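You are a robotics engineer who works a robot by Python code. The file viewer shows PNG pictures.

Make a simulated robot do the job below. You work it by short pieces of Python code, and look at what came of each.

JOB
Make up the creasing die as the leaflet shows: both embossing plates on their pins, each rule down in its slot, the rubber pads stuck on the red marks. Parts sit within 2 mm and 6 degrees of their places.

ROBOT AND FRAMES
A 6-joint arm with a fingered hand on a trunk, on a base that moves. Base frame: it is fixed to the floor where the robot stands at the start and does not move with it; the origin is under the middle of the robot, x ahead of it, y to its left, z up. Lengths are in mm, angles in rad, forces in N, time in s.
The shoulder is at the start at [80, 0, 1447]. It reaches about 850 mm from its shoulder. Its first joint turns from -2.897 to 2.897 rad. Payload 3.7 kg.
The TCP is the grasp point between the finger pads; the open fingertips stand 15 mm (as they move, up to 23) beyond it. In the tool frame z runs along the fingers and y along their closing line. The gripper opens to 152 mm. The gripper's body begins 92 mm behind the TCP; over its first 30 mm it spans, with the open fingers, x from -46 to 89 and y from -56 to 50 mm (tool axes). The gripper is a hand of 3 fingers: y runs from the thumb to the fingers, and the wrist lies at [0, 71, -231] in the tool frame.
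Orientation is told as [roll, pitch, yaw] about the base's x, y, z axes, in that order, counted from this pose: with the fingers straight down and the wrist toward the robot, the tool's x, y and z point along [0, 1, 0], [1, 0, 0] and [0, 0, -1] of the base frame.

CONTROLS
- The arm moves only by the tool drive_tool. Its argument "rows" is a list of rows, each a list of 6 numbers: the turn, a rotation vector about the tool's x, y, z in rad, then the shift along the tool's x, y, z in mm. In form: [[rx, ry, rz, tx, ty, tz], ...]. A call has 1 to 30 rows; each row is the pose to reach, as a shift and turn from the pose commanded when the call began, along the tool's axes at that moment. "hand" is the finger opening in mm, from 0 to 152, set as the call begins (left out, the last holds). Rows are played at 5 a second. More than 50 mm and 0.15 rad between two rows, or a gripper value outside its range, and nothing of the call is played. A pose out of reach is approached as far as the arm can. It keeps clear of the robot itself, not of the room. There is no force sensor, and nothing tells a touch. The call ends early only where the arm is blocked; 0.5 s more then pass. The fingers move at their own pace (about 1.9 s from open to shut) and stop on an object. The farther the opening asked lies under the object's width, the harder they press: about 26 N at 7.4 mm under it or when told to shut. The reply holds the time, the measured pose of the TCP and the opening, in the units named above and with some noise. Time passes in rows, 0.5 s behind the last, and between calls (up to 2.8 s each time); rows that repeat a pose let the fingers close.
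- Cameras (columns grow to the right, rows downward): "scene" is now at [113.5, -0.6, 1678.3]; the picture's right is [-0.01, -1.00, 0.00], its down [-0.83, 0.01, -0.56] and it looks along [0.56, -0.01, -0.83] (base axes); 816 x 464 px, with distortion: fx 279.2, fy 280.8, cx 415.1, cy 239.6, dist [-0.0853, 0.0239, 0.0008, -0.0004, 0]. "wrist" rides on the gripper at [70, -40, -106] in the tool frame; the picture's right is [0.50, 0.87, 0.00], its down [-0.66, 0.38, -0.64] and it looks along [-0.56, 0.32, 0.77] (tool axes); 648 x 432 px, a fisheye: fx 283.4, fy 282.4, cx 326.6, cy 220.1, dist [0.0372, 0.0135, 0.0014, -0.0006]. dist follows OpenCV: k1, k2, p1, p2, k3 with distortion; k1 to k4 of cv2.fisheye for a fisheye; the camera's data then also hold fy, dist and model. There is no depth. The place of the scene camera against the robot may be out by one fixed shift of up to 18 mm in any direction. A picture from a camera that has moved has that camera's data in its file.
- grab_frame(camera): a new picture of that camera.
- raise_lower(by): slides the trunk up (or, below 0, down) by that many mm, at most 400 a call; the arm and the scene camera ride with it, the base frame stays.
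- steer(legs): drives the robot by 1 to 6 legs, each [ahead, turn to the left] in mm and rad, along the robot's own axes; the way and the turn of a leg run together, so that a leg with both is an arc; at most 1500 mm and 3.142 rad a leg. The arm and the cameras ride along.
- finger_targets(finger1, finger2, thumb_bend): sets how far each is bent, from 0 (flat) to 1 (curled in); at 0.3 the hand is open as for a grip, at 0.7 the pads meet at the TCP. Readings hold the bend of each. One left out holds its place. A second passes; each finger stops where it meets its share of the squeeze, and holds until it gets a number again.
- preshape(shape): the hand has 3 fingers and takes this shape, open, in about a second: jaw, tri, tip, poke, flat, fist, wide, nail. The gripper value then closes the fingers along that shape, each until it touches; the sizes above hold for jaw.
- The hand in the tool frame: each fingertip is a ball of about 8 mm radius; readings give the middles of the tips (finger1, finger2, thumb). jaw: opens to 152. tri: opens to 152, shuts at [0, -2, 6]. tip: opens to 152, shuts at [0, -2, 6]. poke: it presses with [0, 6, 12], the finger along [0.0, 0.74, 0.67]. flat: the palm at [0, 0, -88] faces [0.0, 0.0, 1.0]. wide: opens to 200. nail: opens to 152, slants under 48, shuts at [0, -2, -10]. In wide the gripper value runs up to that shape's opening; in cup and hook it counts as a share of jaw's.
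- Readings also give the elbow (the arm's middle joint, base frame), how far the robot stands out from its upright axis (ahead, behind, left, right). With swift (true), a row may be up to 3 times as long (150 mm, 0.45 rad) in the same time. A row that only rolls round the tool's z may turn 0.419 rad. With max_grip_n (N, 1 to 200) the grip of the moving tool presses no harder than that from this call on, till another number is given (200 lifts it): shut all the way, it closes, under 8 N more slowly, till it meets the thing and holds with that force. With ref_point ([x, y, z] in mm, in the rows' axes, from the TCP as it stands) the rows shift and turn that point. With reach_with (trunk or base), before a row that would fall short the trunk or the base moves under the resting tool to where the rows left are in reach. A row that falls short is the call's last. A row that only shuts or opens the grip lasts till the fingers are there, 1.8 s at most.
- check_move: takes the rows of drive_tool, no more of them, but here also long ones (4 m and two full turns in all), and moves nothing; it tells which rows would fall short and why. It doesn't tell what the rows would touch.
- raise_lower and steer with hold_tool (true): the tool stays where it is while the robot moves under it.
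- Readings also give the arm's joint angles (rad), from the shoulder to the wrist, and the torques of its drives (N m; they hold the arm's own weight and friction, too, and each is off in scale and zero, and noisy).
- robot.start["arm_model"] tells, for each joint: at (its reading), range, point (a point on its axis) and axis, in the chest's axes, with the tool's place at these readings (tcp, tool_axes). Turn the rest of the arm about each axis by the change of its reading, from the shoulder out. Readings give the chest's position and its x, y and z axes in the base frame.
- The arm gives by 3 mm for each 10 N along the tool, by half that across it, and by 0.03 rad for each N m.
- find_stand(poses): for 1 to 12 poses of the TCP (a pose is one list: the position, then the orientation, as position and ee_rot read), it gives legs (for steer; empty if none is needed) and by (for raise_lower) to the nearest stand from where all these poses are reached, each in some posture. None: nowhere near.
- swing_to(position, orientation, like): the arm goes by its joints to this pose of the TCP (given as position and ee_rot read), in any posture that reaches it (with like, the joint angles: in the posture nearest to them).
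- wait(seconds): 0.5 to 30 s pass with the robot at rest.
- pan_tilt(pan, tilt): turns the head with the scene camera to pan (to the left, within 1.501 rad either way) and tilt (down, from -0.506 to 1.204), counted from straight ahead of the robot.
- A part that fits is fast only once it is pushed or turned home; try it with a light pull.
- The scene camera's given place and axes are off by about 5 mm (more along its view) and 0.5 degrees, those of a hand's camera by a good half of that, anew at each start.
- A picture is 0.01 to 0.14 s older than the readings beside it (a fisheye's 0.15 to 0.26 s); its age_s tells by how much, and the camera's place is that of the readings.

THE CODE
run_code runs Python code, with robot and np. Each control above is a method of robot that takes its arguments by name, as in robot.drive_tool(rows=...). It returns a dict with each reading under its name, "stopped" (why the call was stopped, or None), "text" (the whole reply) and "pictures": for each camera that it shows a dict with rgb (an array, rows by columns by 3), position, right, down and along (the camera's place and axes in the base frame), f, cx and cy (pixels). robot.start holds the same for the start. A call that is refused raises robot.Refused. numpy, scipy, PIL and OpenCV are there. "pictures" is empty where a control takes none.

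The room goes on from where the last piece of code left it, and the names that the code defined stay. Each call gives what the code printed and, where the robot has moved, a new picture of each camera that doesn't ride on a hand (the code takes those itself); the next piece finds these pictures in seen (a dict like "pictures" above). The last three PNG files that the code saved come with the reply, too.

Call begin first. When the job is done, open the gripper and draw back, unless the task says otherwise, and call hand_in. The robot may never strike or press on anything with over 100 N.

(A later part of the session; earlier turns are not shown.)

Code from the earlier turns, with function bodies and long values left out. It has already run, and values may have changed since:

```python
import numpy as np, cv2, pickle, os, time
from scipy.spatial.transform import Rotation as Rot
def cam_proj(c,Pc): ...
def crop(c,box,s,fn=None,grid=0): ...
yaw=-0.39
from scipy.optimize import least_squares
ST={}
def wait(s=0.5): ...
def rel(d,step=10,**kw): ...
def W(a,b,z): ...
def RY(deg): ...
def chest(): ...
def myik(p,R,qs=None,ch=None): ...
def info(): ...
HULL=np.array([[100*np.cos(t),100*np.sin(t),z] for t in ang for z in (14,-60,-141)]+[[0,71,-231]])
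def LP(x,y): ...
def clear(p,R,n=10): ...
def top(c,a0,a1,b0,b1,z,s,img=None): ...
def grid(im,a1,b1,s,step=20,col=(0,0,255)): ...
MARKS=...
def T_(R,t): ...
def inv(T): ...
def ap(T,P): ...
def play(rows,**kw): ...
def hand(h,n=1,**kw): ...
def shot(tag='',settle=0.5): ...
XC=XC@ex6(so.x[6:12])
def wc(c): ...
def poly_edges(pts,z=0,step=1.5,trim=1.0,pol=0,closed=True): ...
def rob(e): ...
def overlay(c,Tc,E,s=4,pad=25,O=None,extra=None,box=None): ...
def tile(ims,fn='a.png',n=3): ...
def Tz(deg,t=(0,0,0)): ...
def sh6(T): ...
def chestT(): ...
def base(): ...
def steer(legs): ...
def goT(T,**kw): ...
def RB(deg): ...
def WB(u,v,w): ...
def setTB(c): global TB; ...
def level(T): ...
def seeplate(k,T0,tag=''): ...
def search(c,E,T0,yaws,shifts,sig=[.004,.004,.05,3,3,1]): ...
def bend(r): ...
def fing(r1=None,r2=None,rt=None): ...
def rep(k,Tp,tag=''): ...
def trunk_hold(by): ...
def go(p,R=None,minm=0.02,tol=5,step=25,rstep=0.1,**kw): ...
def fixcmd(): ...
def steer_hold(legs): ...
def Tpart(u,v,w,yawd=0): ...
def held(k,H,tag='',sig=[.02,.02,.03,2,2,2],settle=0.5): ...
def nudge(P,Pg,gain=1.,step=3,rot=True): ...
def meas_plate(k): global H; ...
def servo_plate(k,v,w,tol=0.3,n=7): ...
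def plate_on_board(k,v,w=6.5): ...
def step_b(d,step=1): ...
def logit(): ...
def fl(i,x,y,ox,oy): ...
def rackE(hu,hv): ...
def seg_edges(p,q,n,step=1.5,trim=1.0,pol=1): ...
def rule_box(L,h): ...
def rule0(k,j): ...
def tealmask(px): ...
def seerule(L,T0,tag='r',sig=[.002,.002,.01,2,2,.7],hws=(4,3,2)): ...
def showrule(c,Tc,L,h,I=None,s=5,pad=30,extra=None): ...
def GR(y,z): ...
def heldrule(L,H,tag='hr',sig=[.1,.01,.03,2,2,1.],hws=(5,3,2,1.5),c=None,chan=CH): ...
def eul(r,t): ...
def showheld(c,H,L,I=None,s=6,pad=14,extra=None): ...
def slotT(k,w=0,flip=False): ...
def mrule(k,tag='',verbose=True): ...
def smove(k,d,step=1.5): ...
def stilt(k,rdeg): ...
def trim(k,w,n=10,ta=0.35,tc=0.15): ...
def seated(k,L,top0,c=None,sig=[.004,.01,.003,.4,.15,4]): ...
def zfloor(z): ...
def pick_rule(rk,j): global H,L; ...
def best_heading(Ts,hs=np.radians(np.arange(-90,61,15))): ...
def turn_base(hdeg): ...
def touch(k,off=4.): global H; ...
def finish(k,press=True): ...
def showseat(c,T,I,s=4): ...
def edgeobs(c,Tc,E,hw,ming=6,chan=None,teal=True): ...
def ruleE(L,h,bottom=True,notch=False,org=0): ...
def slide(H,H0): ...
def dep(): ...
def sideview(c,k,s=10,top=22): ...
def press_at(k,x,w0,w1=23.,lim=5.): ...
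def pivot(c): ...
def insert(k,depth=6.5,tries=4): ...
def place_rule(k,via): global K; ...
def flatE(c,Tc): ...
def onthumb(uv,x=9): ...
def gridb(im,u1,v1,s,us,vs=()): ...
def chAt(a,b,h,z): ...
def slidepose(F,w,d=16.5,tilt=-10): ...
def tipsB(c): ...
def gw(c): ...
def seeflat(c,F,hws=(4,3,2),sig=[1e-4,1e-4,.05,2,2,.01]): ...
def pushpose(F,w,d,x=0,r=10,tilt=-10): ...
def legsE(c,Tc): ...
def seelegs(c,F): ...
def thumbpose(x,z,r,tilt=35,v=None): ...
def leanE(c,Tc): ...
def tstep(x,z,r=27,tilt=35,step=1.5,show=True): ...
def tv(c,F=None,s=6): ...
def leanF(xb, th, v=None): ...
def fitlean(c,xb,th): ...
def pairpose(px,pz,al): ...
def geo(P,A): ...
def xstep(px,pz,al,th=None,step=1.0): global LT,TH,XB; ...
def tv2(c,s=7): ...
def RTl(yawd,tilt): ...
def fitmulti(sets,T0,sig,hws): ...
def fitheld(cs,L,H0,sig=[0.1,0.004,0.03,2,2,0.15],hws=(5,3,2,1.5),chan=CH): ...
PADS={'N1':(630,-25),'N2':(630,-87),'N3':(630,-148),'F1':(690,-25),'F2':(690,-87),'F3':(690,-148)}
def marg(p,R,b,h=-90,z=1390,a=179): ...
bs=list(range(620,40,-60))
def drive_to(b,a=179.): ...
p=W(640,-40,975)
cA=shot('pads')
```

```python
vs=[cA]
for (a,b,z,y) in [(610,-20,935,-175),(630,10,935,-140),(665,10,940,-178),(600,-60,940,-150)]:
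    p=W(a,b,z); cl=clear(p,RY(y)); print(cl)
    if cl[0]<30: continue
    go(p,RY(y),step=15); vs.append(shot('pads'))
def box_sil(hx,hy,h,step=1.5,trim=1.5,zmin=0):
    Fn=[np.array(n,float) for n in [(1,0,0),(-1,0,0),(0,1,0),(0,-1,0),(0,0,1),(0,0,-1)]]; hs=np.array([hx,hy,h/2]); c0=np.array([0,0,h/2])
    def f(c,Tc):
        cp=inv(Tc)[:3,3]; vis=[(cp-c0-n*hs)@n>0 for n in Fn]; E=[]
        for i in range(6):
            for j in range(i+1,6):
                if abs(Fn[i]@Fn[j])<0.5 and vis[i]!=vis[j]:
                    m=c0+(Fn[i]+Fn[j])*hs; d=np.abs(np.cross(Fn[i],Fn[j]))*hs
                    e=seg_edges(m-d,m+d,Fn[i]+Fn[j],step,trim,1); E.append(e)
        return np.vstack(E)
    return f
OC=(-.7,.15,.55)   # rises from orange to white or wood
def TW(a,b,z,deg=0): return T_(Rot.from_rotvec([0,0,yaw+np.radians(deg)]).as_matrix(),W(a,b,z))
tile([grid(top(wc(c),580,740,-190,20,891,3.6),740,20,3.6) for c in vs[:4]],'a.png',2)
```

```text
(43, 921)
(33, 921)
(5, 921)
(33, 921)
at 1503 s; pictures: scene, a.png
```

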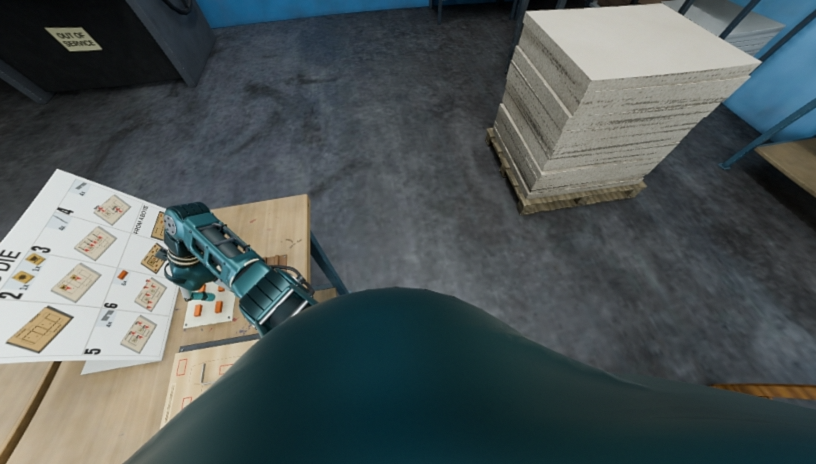

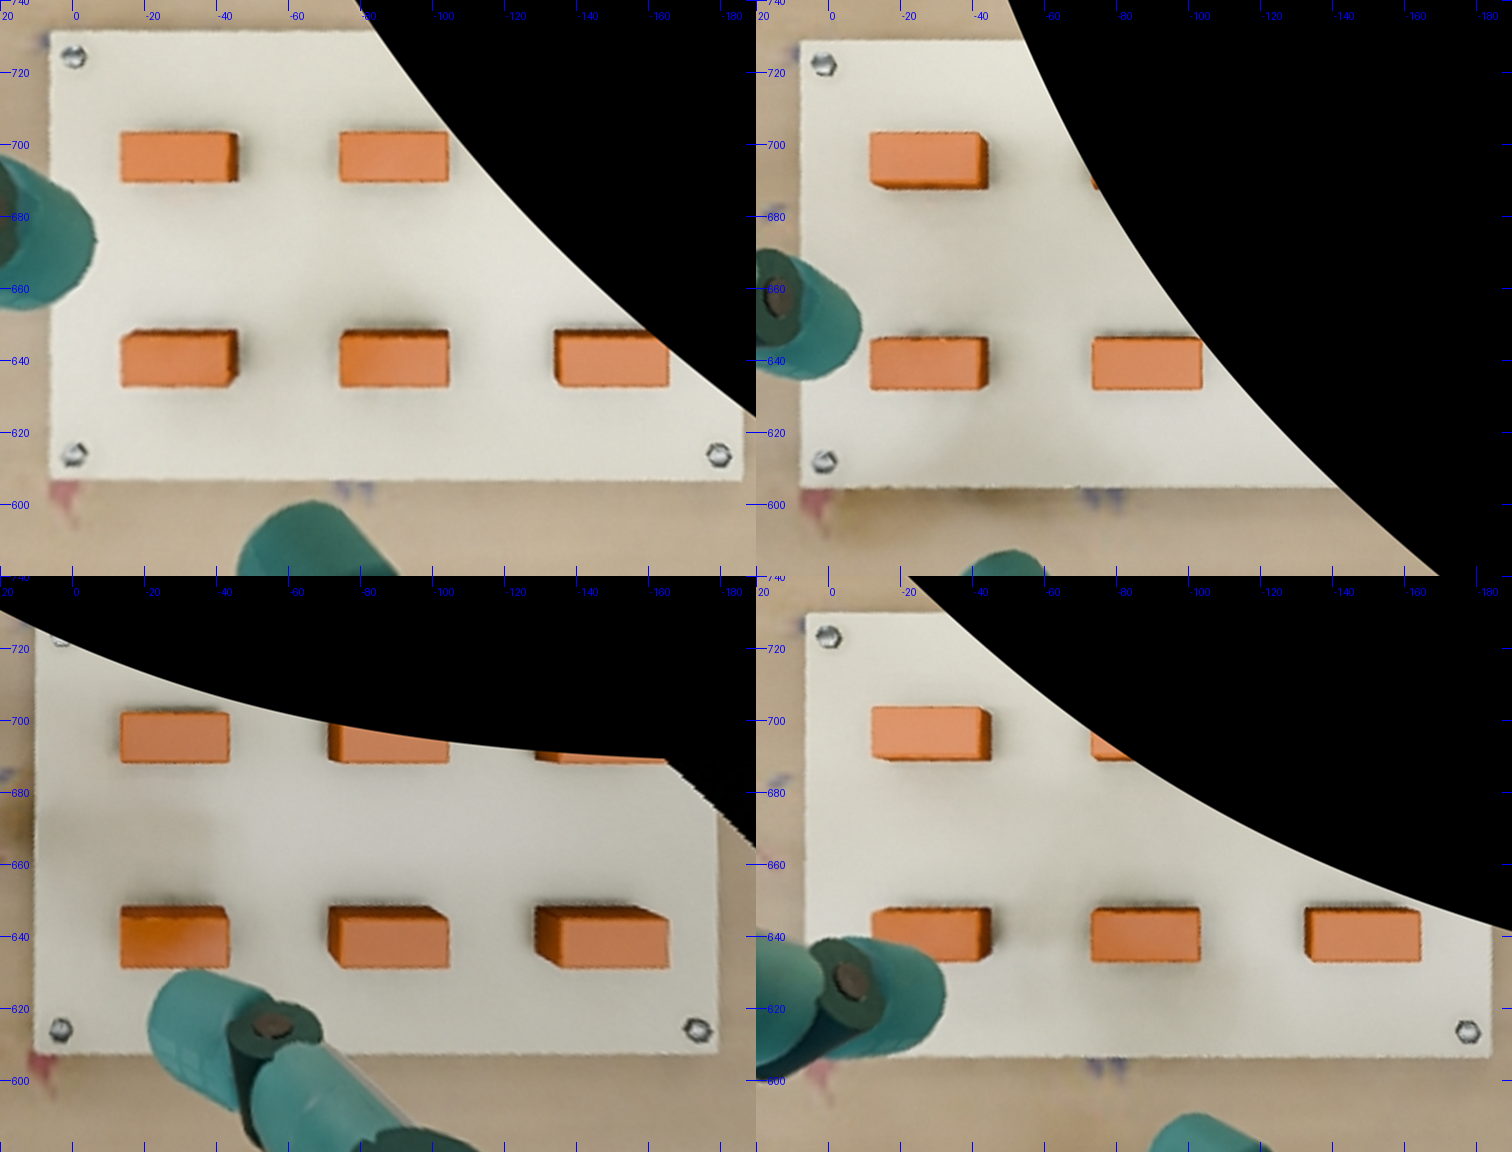

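```python
import dis
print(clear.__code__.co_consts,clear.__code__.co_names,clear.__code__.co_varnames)
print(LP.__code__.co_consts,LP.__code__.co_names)
for nme in set(clear.__code__.co_names)|set(LP.__code__.co_names):
    v=globals().get(nme)
    if isinstance(v,(np.ndarray,list,tuple,float,int)): print(nme,np.round(np.array(v,float),2).tolist())
dis.dis(clear)
```

```text
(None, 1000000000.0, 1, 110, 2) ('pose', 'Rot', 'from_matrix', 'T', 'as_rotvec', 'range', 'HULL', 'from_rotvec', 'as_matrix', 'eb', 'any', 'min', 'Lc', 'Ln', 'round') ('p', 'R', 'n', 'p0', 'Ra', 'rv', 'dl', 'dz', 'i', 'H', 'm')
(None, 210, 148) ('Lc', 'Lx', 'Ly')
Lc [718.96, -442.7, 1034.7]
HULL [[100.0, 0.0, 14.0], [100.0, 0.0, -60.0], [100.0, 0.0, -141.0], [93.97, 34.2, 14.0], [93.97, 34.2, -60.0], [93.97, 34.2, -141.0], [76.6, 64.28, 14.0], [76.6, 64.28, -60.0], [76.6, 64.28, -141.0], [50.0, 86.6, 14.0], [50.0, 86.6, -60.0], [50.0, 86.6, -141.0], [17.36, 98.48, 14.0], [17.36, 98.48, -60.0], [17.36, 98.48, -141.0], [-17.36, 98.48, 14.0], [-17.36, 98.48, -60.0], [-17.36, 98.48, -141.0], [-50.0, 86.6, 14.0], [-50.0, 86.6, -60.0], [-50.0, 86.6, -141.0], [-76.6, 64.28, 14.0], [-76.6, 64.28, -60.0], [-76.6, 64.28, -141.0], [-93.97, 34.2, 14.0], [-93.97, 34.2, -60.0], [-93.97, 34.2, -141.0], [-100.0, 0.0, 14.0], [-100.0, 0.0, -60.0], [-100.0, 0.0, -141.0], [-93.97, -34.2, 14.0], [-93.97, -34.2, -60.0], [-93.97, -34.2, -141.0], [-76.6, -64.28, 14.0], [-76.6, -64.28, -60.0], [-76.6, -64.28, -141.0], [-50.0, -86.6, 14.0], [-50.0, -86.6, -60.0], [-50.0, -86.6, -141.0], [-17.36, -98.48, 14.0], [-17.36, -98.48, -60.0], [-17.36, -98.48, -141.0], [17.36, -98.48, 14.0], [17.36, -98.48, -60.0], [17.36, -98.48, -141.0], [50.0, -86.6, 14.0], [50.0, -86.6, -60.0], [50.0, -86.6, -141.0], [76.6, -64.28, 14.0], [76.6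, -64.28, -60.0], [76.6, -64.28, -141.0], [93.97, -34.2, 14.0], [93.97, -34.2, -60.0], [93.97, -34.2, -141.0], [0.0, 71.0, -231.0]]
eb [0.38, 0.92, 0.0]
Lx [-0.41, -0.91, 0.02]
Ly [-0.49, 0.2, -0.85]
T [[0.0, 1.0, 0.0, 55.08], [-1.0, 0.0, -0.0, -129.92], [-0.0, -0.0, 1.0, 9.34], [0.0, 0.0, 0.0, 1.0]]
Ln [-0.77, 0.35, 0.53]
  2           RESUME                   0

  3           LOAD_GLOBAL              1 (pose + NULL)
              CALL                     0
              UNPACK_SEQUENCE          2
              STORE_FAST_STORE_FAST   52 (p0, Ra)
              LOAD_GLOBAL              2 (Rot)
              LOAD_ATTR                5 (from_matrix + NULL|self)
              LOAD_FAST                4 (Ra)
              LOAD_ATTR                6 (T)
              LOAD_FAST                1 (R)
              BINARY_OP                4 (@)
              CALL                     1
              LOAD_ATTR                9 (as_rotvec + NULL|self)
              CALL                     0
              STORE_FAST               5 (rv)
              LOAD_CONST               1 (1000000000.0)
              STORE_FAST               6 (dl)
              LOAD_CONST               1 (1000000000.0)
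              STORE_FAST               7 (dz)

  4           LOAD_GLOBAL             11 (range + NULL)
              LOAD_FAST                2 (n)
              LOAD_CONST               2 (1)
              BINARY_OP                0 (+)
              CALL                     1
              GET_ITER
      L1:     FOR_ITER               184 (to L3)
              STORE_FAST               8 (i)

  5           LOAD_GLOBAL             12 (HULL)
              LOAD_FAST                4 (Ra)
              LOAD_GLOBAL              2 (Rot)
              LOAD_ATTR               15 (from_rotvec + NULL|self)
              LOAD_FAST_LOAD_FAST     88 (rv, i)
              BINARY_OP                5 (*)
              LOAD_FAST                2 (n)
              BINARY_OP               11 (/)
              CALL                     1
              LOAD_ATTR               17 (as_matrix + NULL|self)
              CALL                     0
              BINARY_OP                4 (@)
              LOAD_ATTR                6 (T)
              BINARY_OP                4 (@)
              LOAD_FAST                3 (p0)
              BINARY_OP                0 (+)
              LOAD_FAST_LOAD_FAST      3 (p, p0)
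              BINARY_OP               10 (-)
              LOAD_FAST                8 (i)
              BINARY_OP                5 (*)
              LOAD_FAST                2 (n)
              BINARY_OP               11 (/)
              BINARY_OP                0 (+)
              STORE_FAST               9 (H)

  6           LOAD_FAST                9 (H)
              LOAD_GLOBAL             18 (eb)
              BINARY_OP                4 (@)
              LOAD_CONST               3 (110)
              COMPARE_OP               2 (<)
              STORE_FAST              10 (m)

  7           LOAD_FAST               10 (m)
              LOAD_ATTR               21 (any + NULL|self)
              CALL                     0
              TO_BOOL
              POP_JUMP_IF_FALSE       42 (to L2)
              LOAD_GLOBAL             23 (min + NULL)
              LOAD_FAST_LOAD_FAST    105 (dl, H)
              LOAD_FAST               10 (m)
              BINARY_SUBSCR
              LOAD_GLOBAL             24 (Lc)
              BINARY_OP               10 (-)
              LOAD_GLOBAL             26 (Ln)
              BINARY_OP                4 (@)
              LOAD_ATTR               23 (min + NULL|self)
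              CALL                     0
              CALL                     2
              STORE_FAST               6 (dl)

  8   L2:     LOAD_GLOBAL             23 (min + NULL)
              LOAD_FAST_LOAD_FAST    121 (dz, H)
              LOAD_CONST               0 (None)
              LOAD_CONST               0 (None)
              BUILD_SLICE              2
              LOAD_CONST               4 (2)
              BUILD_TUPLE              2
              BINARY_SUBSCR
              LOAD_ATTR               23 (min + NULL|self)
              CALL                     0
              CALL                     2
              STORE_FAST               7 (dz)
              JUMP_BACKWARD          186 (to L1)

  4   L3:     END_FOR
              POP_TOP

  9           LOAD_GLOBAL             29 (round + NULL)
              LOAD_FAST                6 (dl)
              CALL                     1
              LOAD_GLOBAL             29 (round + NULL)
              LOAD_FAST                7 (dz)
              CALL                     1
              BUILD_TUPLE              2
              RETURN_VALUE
at 1503 s; pictures: none, as the robot has not moved
```

```python
HULL0=HULL.copy()
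hs=[]
for t in np.radians(np.arange(0,360,20)):
    hs+=[[42*np.cos(t),42*np.sin(t),16],[72*np.cos(t),72*np.sin(t),-35],[60*np.cos(t),60*np.sin(t),-100],[70+28*np.cos(t),-40+28*np.sin(t),-92],[70+28*np.cos(t),-40+28*np.sin(t),-141]]
HULL=np.array(hs+[[0,71,-231]])
print(clear(W(696,-28,897),RY(180)))
PG={'N1':(0,0),'N2':(0,-60),'N3':(0,-120),'F1':(56,0),'F2':(56,-60),'F3':(56,-120)}
# x: a,b,z0,yaw,hx(along b),hy,h,pitch a, pitch b, then per view 3 shifts
x=np.r_[639.6,-28.6,881,0,15,7,10,56,60,np.zeros(3*len(vs))]; x0=x.copy()
def padT(x,k): return TW(x[0],x[1],x[2],x[3])@Tz(-90,(PG[k][0]/56*x[7],PG[k][1]/60*x[8],0))
def camV(x,i): return T_(np.eye(3),x[9+3*i:12+3*i])@vs[i]['cmd']@XC
for hw in (5,3,2,1.5,1.5):
    OB=[]
    for i,c in enumerate(vs):
        for k in PG:
            Tc=inv(camV(x,i))@padT(x,k); E=box_sil(x[4],x[5],x[6])(c,Tc); o=edgeobs(c,Tc,E,hw,chan=OC,ming=15)
            if len(o['E'])>10: OB.append((i,k,o,o['E'][:,:3]/x[4:7]))
    def res(x): return np.concatenate([((cam_proj(vs[i],ap(inv(camV(x,i))@padT(x,k),P*x[4:7]))-o['uv'])*o['n']).sum(1) for i,k,o,P in OB])
    so=least_squares(lambda x:np.r_[rob(res(x)/0.35),x[9:]/0.7],x); x=so.x
e=res(x); print(np.round(x,2),len(e),1.48*np.median(np.abs(e))); print(np.sqrt(np.diag(np.linalg.inv(so.jac.T@so.jac)))[:9].round(2))
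PX=x.copy()
ims=[]
for i,k in [(0,'N1'),(1,'N1'),(2,'N1'),(2,'N3'),(3,'N2'),(1,'F1')]:
    Tc=inv(camV(x,i))@padT(x,k); ims.append(overlay(vs[i],Tc,box_sil(*x[4:7])(vs[i],Tc),s=7,pad=10))
tile(ims,'a.png',3)
```

```text
(3, 881)
[639.42 -28.49 885.35  -0.07  14.94   6.85   8.14  56.33  60.42  -0.19   0.97  -0.03   0.21  -0.45  -0.99   0.66  -0.38   0.75  -0.67  -0.14   0.26] 898 0.2797202750142861
[0.49 0.51 1.42 0.01 0.12 0.06 0.15 0.46 0.5 ]
at 1503 s; pictures: a.png
```

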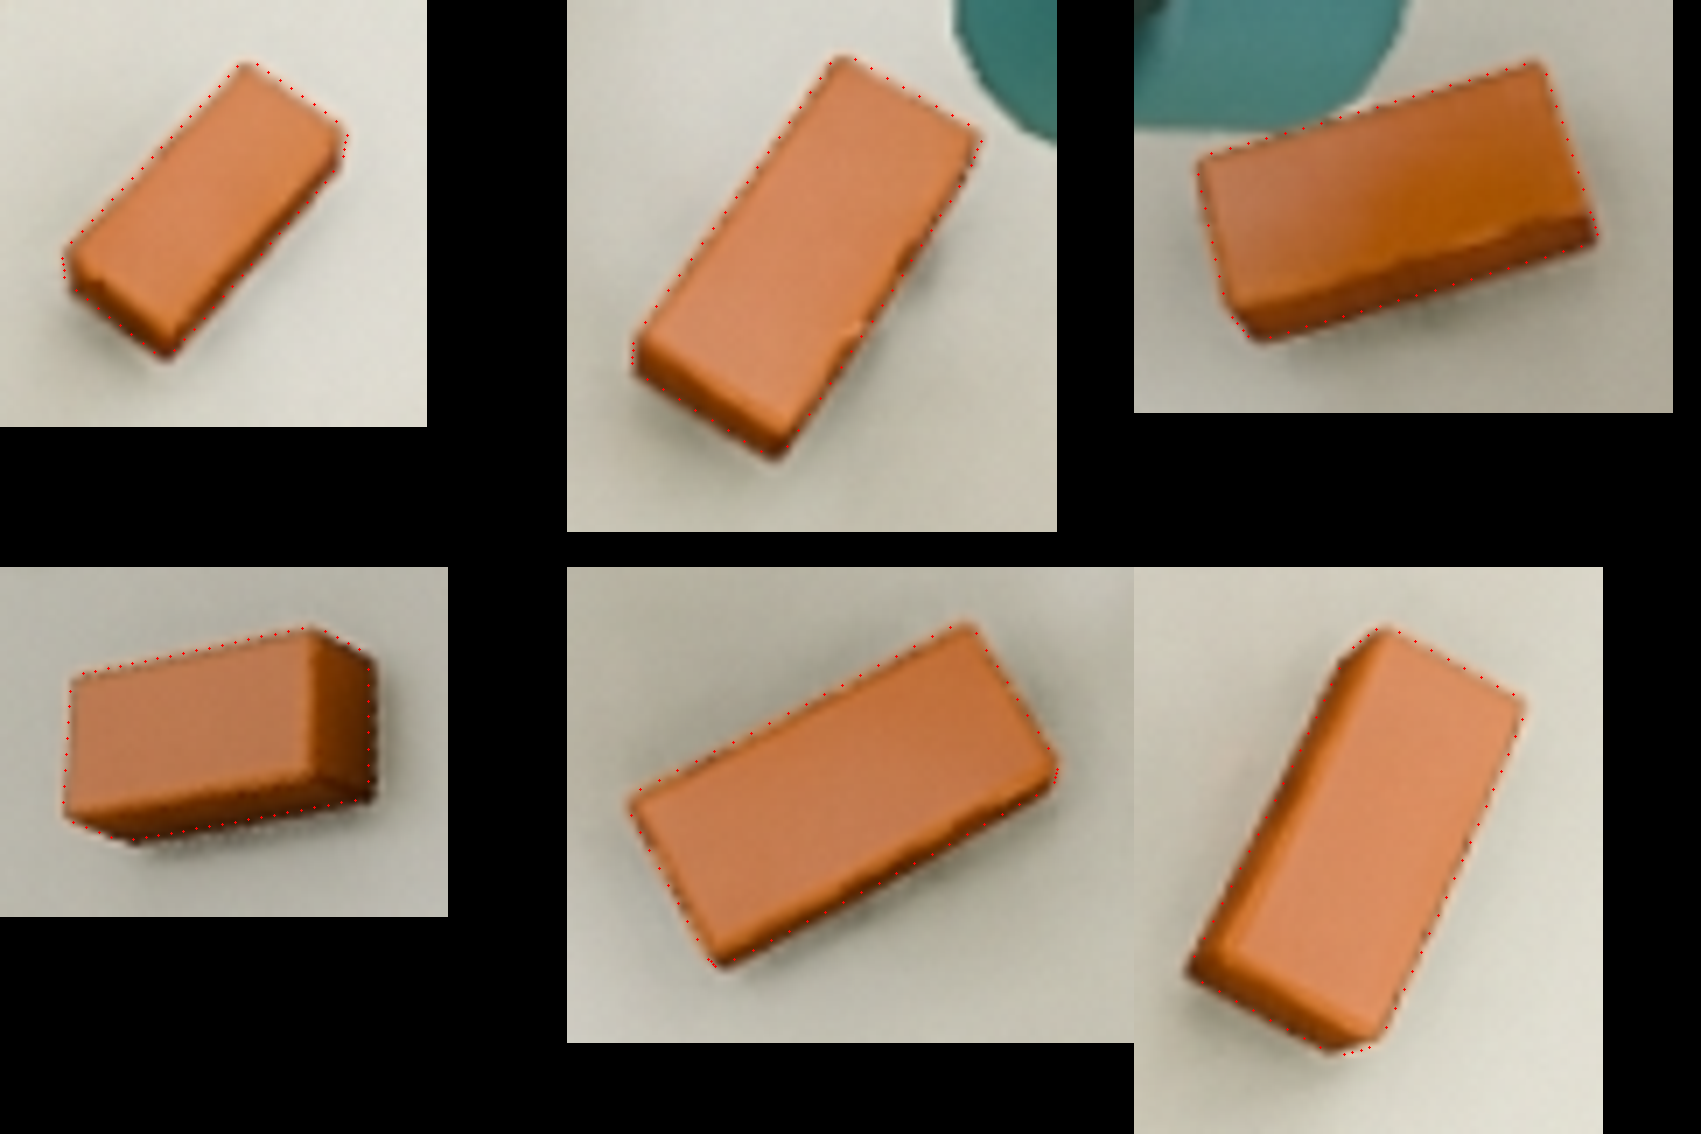

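```python
x=np.r_[PX,-36,92,-160,40,0.]; x[7:9]=56,60
SC=(0.5,0.,-0.9)  # rises from white sheet to wood
def sheetE(e): # pad N1 frame-like, table axes
    return poly_edges([(e[0],e[2]),(e[1],e[2]),(e[1],e[3]),(e[0],e[3])],z=e[4],step=4,trim=4,pol=1)
def shT(x): return TW(x[0],x[1],x[2],x[3])
def snap(P,N,e):
    P=P.copy(); P[:,2]=e[4]
    P[N[:,0]<-.5,0]=e[0]; P[N[:,0]>.5,0]=e[1]; P[N[:,1]<-.5,1]=e[2]; P[N[:,1]>.5,1]=e[3]; return P
for hw in (8,5,3,2,1.5,1.5):
    OB=[];OS=[]
    for i,c in enumerate(vs):
        for k in PG:
            Tc=inv(camV(x,i))@padT(x,k); E=box_sil(x[4],x[5],x[6])(c,Tc); o=edgeobs(c,Tc,E,min(hw,3),chan=OC,ming=15)
            if len(o['E'])>10: OB.append((i,k,o,o['E'][:,:3]/x[4:7]))
        OS.append(edgeobs(c,inv(camV(x,i))@shT(x),sheetE(x[-5:]),hw,chan=SC,ming=10))
    def res(x): return np.concatenate([((cam_proj(vs[i],ap(inv(camV(x,i))@padT(x,k),P*x[4:7]))-o['uv'])*o['n']).sum(1) for i,k,o,P in OB]+[((cam_proj(vs[i],ap(inv(camV(x,i))@shT(x),snap(o['E'][:,:3],o['E'][:,6:9],x[-5:])))-o['uv'])*o['n']).sum(1) for i,o in enumerate(OS)])
    so=least_squares(lambda x:np.r_[rob(res(x)/max(.35,hw/5)),x[9:21]/0.7,(x[8]-60)/0.01],x); x=so.x
e=res(x); print(np.round(x,2),len(e),1.48*np.median(np.abs(e)),[len(o['E']) for o in OS]); print(np.sqrt(np.diag(np.linalg.inv(so.jac.T@so.jac))).round(2))
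PX2=x.copy()
tile([overlay(c,inv(camV(x,i))@shT(x),sheetE(x[-5:]),s=2,box=(100,0,560,260),O=OS[i]) for i,c in enumerate(vs)],'a.png',2)
```

```text
[ 639.68  -28.8   886.47   -0.05   14.84    6.81    8.06   55.97   60.     -0.17    1.17   -0.11    0.36   -0.45   -0.91    0.34   -0.72    0.71   -0.52
   -0.      0.31  -36.84   92.58 -159.84   39.95   -2.63] 1231 0.24372330069949358 [96, 74, 81, 83]
[0.35 0.35 0.37 0.01 0.02 0.01 0.13 0.03 0.01 0.35 0.35 0.35 0.35 0.35 0.35 0.35 0.35 0.35 0.35 0.35 0.35 0.05 0.07 0.11 0.06 0.14]
at 1503 s; pictures: a.png
```

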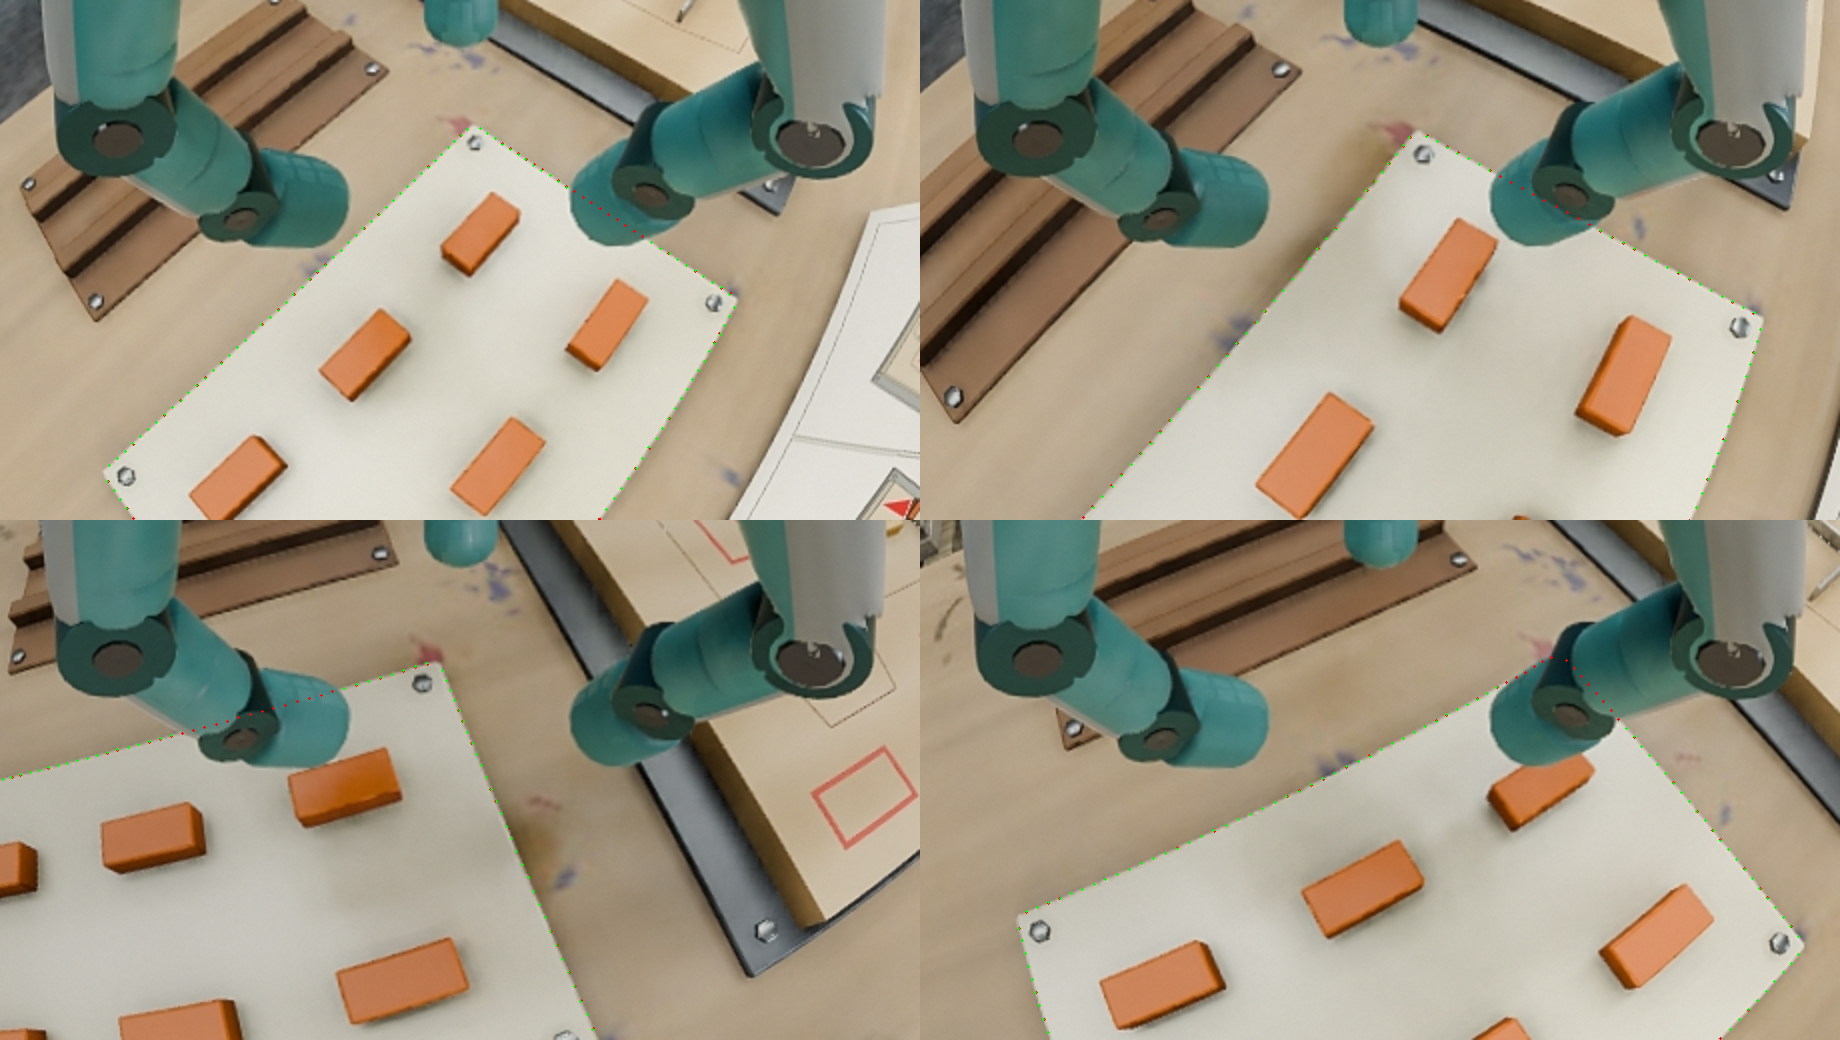

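```python
src='''
TS=TW(639.7,-28.8,885.3,0)
SE=poly_edges([(-36.84,-159.84),(92.58,-159.84),(92.58,39.95),(-36.84,39.95)],z=-1.5,step=4,trim=4,pol=1)
_ps=box_sil(14.84,6.81,8.06,step=1.2,trim=1.5)
def padE(c,Tc):
    E=_ps(c,Tc@Tz(0,(0,0,1.1))); E[:,2]+=1.1; return E
def tfE(T,E):
    E=E.copy(); E[:,:3]=ap(T,E[:,:3]); E[:,3:6]=E[:,3:6]@T[:3,:3].T; E[:,6:9]=E[:,6:9]@T[:3,:3].T; return E
def padS(k): return Tz(-90,(PG[k][0],PG[k][1],0))
LEFT=set(PG)
def locS(c,skip=(),hws=(6,4,2.5,1.5)):
    def allp(c,Tc): return np.vstack([tfE(padS(k),padE(c,Tc@padS(k))) for k in LEFT if k not in skip])
    sets=[(c,c['cmd']@XC,SE,dict(chan=SC,ming=10))]
    if LEFT-set(skip): sets.append((c,c['cmd']@XC,allp,dict(chan=OC,ming=15)))
    T,I=fitmulti(sets,TS,[.004,.004,.01,4,4,3],hws)
    c['S']=inv(T)@c['cmd']; c['sfit']=(I['ns'],I['rms'],I['out']); return c['S']
def setTS(c):
    global TS
    B=c['cmd']@inv(c['S']); dy=Rot.from_matrix(TS[:3,:3].T@B[:3,:3]).as_rotvec()[2]
    R=TS[:3,:3]@Rot.from_rotvec([0,0,dy]).as_matrix(); TS=T_(R,c['cmd'][:3,3]-R@c['S'][:3,3])
def GP(w,y=-10.3): return eul([180,0,0],[0,y,w])   # tool in the pad's frame
def showpad(c,Hp,s=7,I=None): Tc=inv(XC)@Hp; return overlay(c,Tc,padE(c,Tc),s=s,box=(265,115,385,225),O=None if I is None else I['O'][0])
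'''
open('lib13.py','w').write(src); exec(src)
print(sh6(inv(GP(16))))
k='N1'; hand(40,max_grip_n=16)
goT(TS@padS(k)@GP(45),step=15); fing(12.5,12.5,28); c=shot('pad'); locS(c); print(c['sfit'],sh6(inv(padS(k))@c['S']),ST['fingertips']); setTS(c)
goT(TS@padS(k)@GP(29),step=5); c=shot('pad'); locS(c); print(c['sfit'],sh6(inv(padS(k))@c['S'])); setTS(c)
ims=[showpad(c,inv(c['S'])@padS(k))]
goT(TS@padS(k)@GP(21),step=3); c=shot('pad'); locS(c); print(c['sfit'],sh6(inv(padS(k))@c['S']),c['st']['joint torques'])
ims.append(showpad(c,inv(c['S'])@padS(k))); tile(ims,'a.png',2); info()
```

```text
pos [  0.  -10.3  16. ] rot [-180.    0.    0.]
([67, 239], 0.21, 0.02) pos [ 0.53 -9.68 45.46] rot [-179.76    0.08    0.12] [[11.6, 6.9, 5.6], [-12.0, 7.1, 5.7], [-0.3, -29.0, 6.3]]
([64, 239], 0.18, 0.04) pos [  0.54 -10.53  28.1 ] rot [-179.75    0.09    0.15]
([64, 214], 0.2, 0.05) pos [-0.49 -9.76 21.51] rot [-179.73    0.04    0.15] [-0.53, 14.91, 0.6, 5.58, 0.3, 0.29, -0.11]
tcp [629.  -27.7 906.7] rp [0. 0.] yawT 179.7 q [-0.87  0.63  0.    1.09  0.47 -1.18  2.39] grip 23.3 t 1510.1
at 1510 s; pictures: scene, a.png
```

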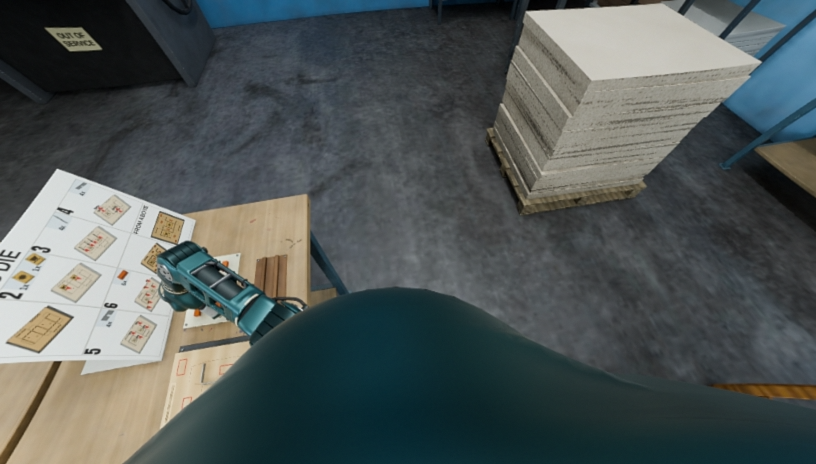

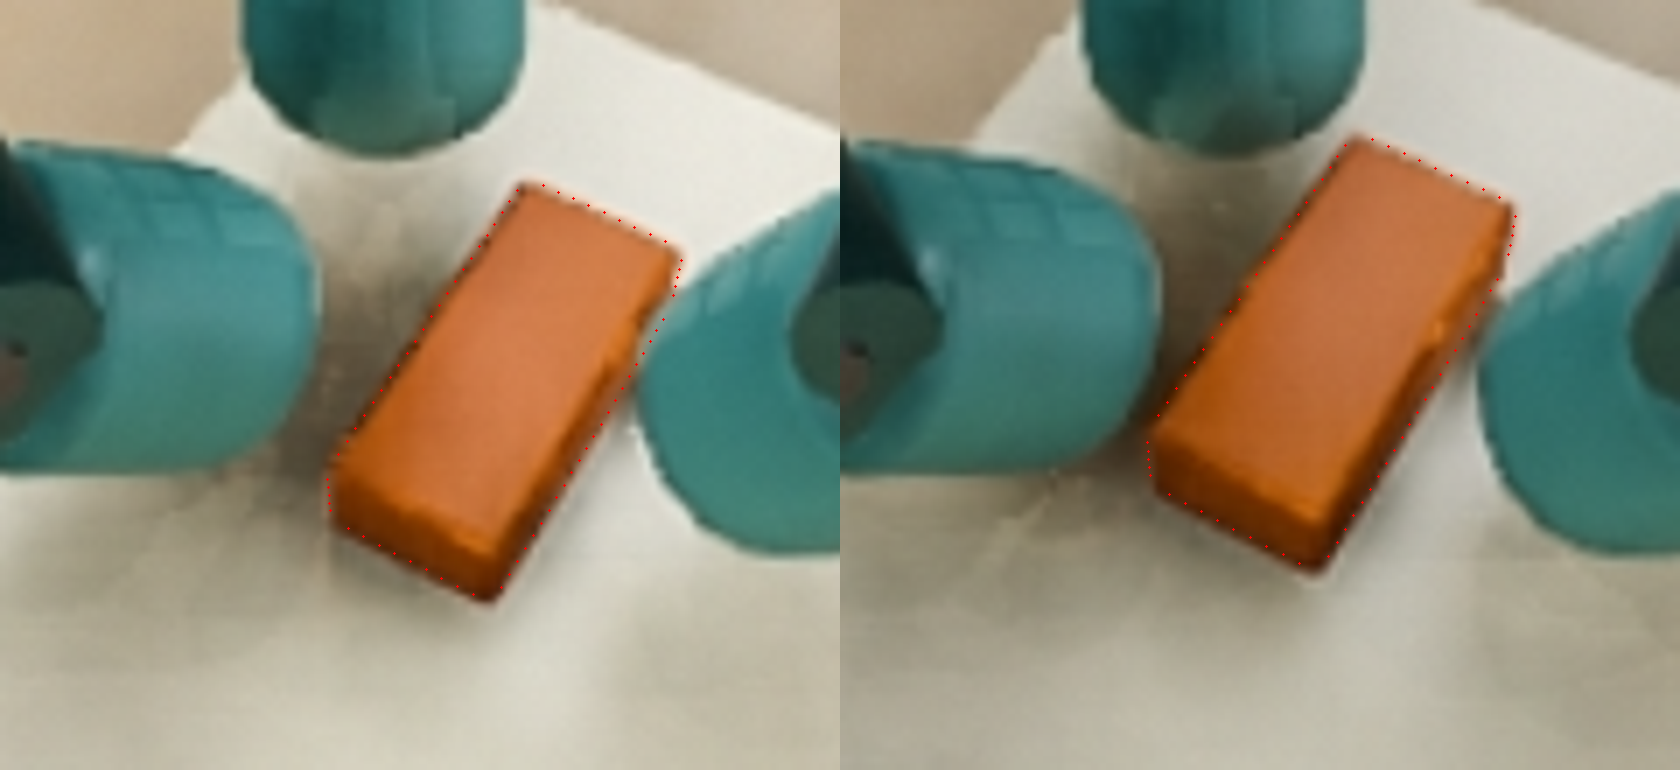

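```python
d0=[]
for w in (19,18,17,16,15,14,13):
    goT(TS@padS(k)@GP(w),step=2); c=shot('pad'); P=inv(padS(k))@locS(c,skip=(k,)); d=P[2,3]-w
    print(w,P[:3,3].round(2),round(d,2),np.array(c['st']['joint torques'])[[1,3]],c['st']['fingertips'])
    if len(d0)>=2 and d-np.mean(d0[:2])>1.2: break
    d0.append(d)
showpad(c,inv(c['S'])@padS(k)).save('a.png')
```

```text
19 [-0.69 -9.71 19.41] 0.41 [14.71  5.54] [[11.6, 6.9, 5.6], [-12.0, 7.1, 5.7], [-0.3, -29.0, 6.3]]
18 [-0.64 -9.67 18.04] 0.04 [15.18  5.49] [[11.6, 6.9, 5.6], [-12.0, 7.1, 5.7], [-0.3, -29.0, 6.3]]
17 [ -0.68 -10.44  17.17] 0.17 [15.05  5.44] [[11.6, 6.9, 5.6], [-12.0, 7.1, 5.7], [-0.3, -29.0, 6.3]]
16 [ -0.7  -10.34  15.98] -0.02 [15.04  5.4 ] [[11.6, 6.9, 5.6], [-12.0, 7.1, 5.7], [-0.3, -29.0, 6.3]]
15 [ -0.66 -10.2   15.41] 0.41 [14.6   5.16] [[11.6, 6.9, 5.6], [-12.0, 7.1, 5.7], [-0.3, -29.0, 6.3]]
14 [ -0.7  -10.18  15.19] 1.19 [14.27  4.56] [[11.6, 6.9, 5.6], [-12.0, 7.1, 5.7], [-0.3, -29.0, 6.3]]
13 [  0.23 -10.77  15.53] 2.53 [13.07  3.66] [[10.5, 5.3, 6.9], [-12.9, 7.1, 6.9], [-0.3, -29.0, 6.3]]
at 1517 s; pictures: scene, a.png
```

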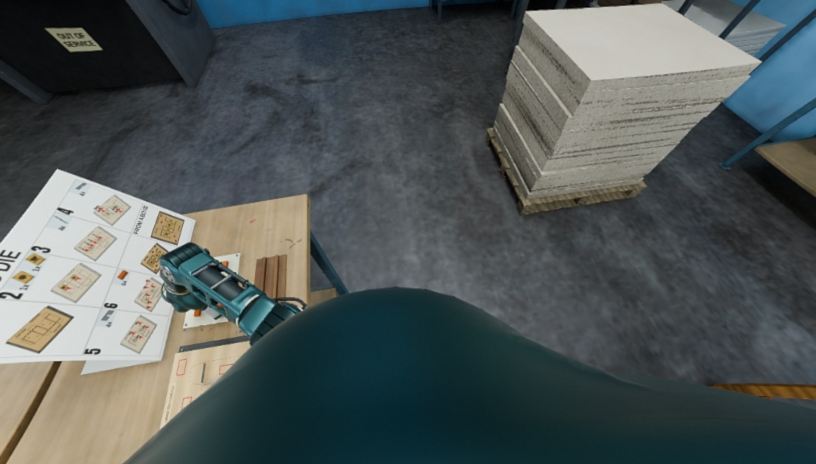

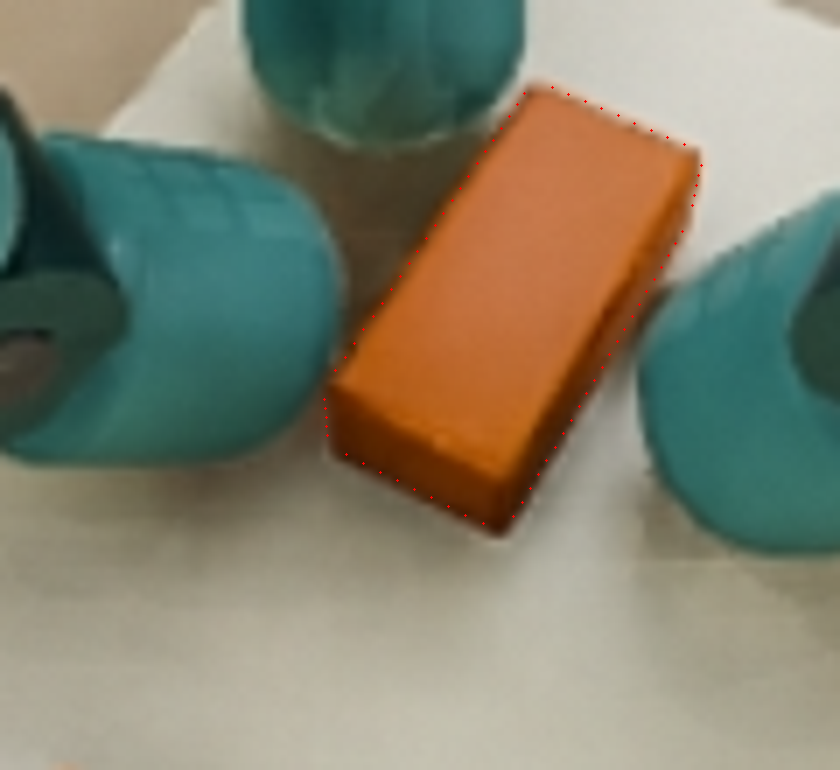

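```python
def fitpad(c,H0,sig=[.03,.03,.05,2,2,.3],hws=(5,3,2,1.5)):
    return fitmulti([(c,XC,padE,dict(chan=OC,ming=12))],H0,sig,hws)
goT(TS@padS(k)@GP(15.9),step=1.5); play([[0]*6],max_grip_n=12)
c=shot('pad'); P=inv(padS(k))@locS(c,skip=(k,)); print(sh6(P))
fing(8.5,8.5,12); wait(0.5); c=shot('pad'); P=inv(padS(k))@locS(c,skip=(k,)); print(sh6(P),ST['fingertips'],ST['grip_width'])
H,I=fitpad(c,inv(P)); print('closed',sh6(H),I['n'],I['rms']); ims=[showpad(c,H,I=I)]
for dz in (2,4,14):
    rel([0,0,dz],step=1.5 if dz<5 else 4); c=shot('pad'); P=inv(padS(k))@locS(c,skip=(k,)); H1,I=fitpad(c,H); print(P[2,3].round(1),sh6(H1),I['n'],I['rms'],ST['fingertips'],np.array(c['st']['joint torques'])[[1,3]]); ims.append(showpad(c,H1,I=I))
tile(ims,'a.png',2)
```

```text
pos [ -1.28 -10.08  15.97] rot [-179.76    0.     -0.37]
pos [-1.31 -9.87 16.75] rot [-179.68    0.03   -0.38] [[10.0, 6.2, 5.0], [-8.4, 4.5, 6.3], [0.2, -20.1, 8.0]] 12.3
closed pos [ 1.65 -7.54 16.79] rot [179.54   0.07   0.24] 14 0.06
17.4 pos [ 1.8  -5.34 16.8 ] rot [-179.96    1.01    1.31] 20 0.16 [[10.0, 6.2, 5.0], [-8.4, 4.5, 6.3], [0.2, -20.1, 8.0]] [15.43  5.5 ]
21.6 pos [ 1.84 -7.6  16.88] rot [179.97   0.91   0.5 ] 25 0.06 [[10.0, 6.2, 5.0], [-8.4, 4.5, 6.3], [0.2, -20.1, 8.0]] [15.21  5.39]
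36.5 pos [ 1.83 -7.61 16.89] rot [179.48   0.82   0.61] 28 0.1 [[10.0, 6.2, 5.0], [-8.4, 4.5, 6.3], [0.2, -20.1, 8.0]] [15.03  5.34]
at 1526 s; pictures: scene, a.png
```

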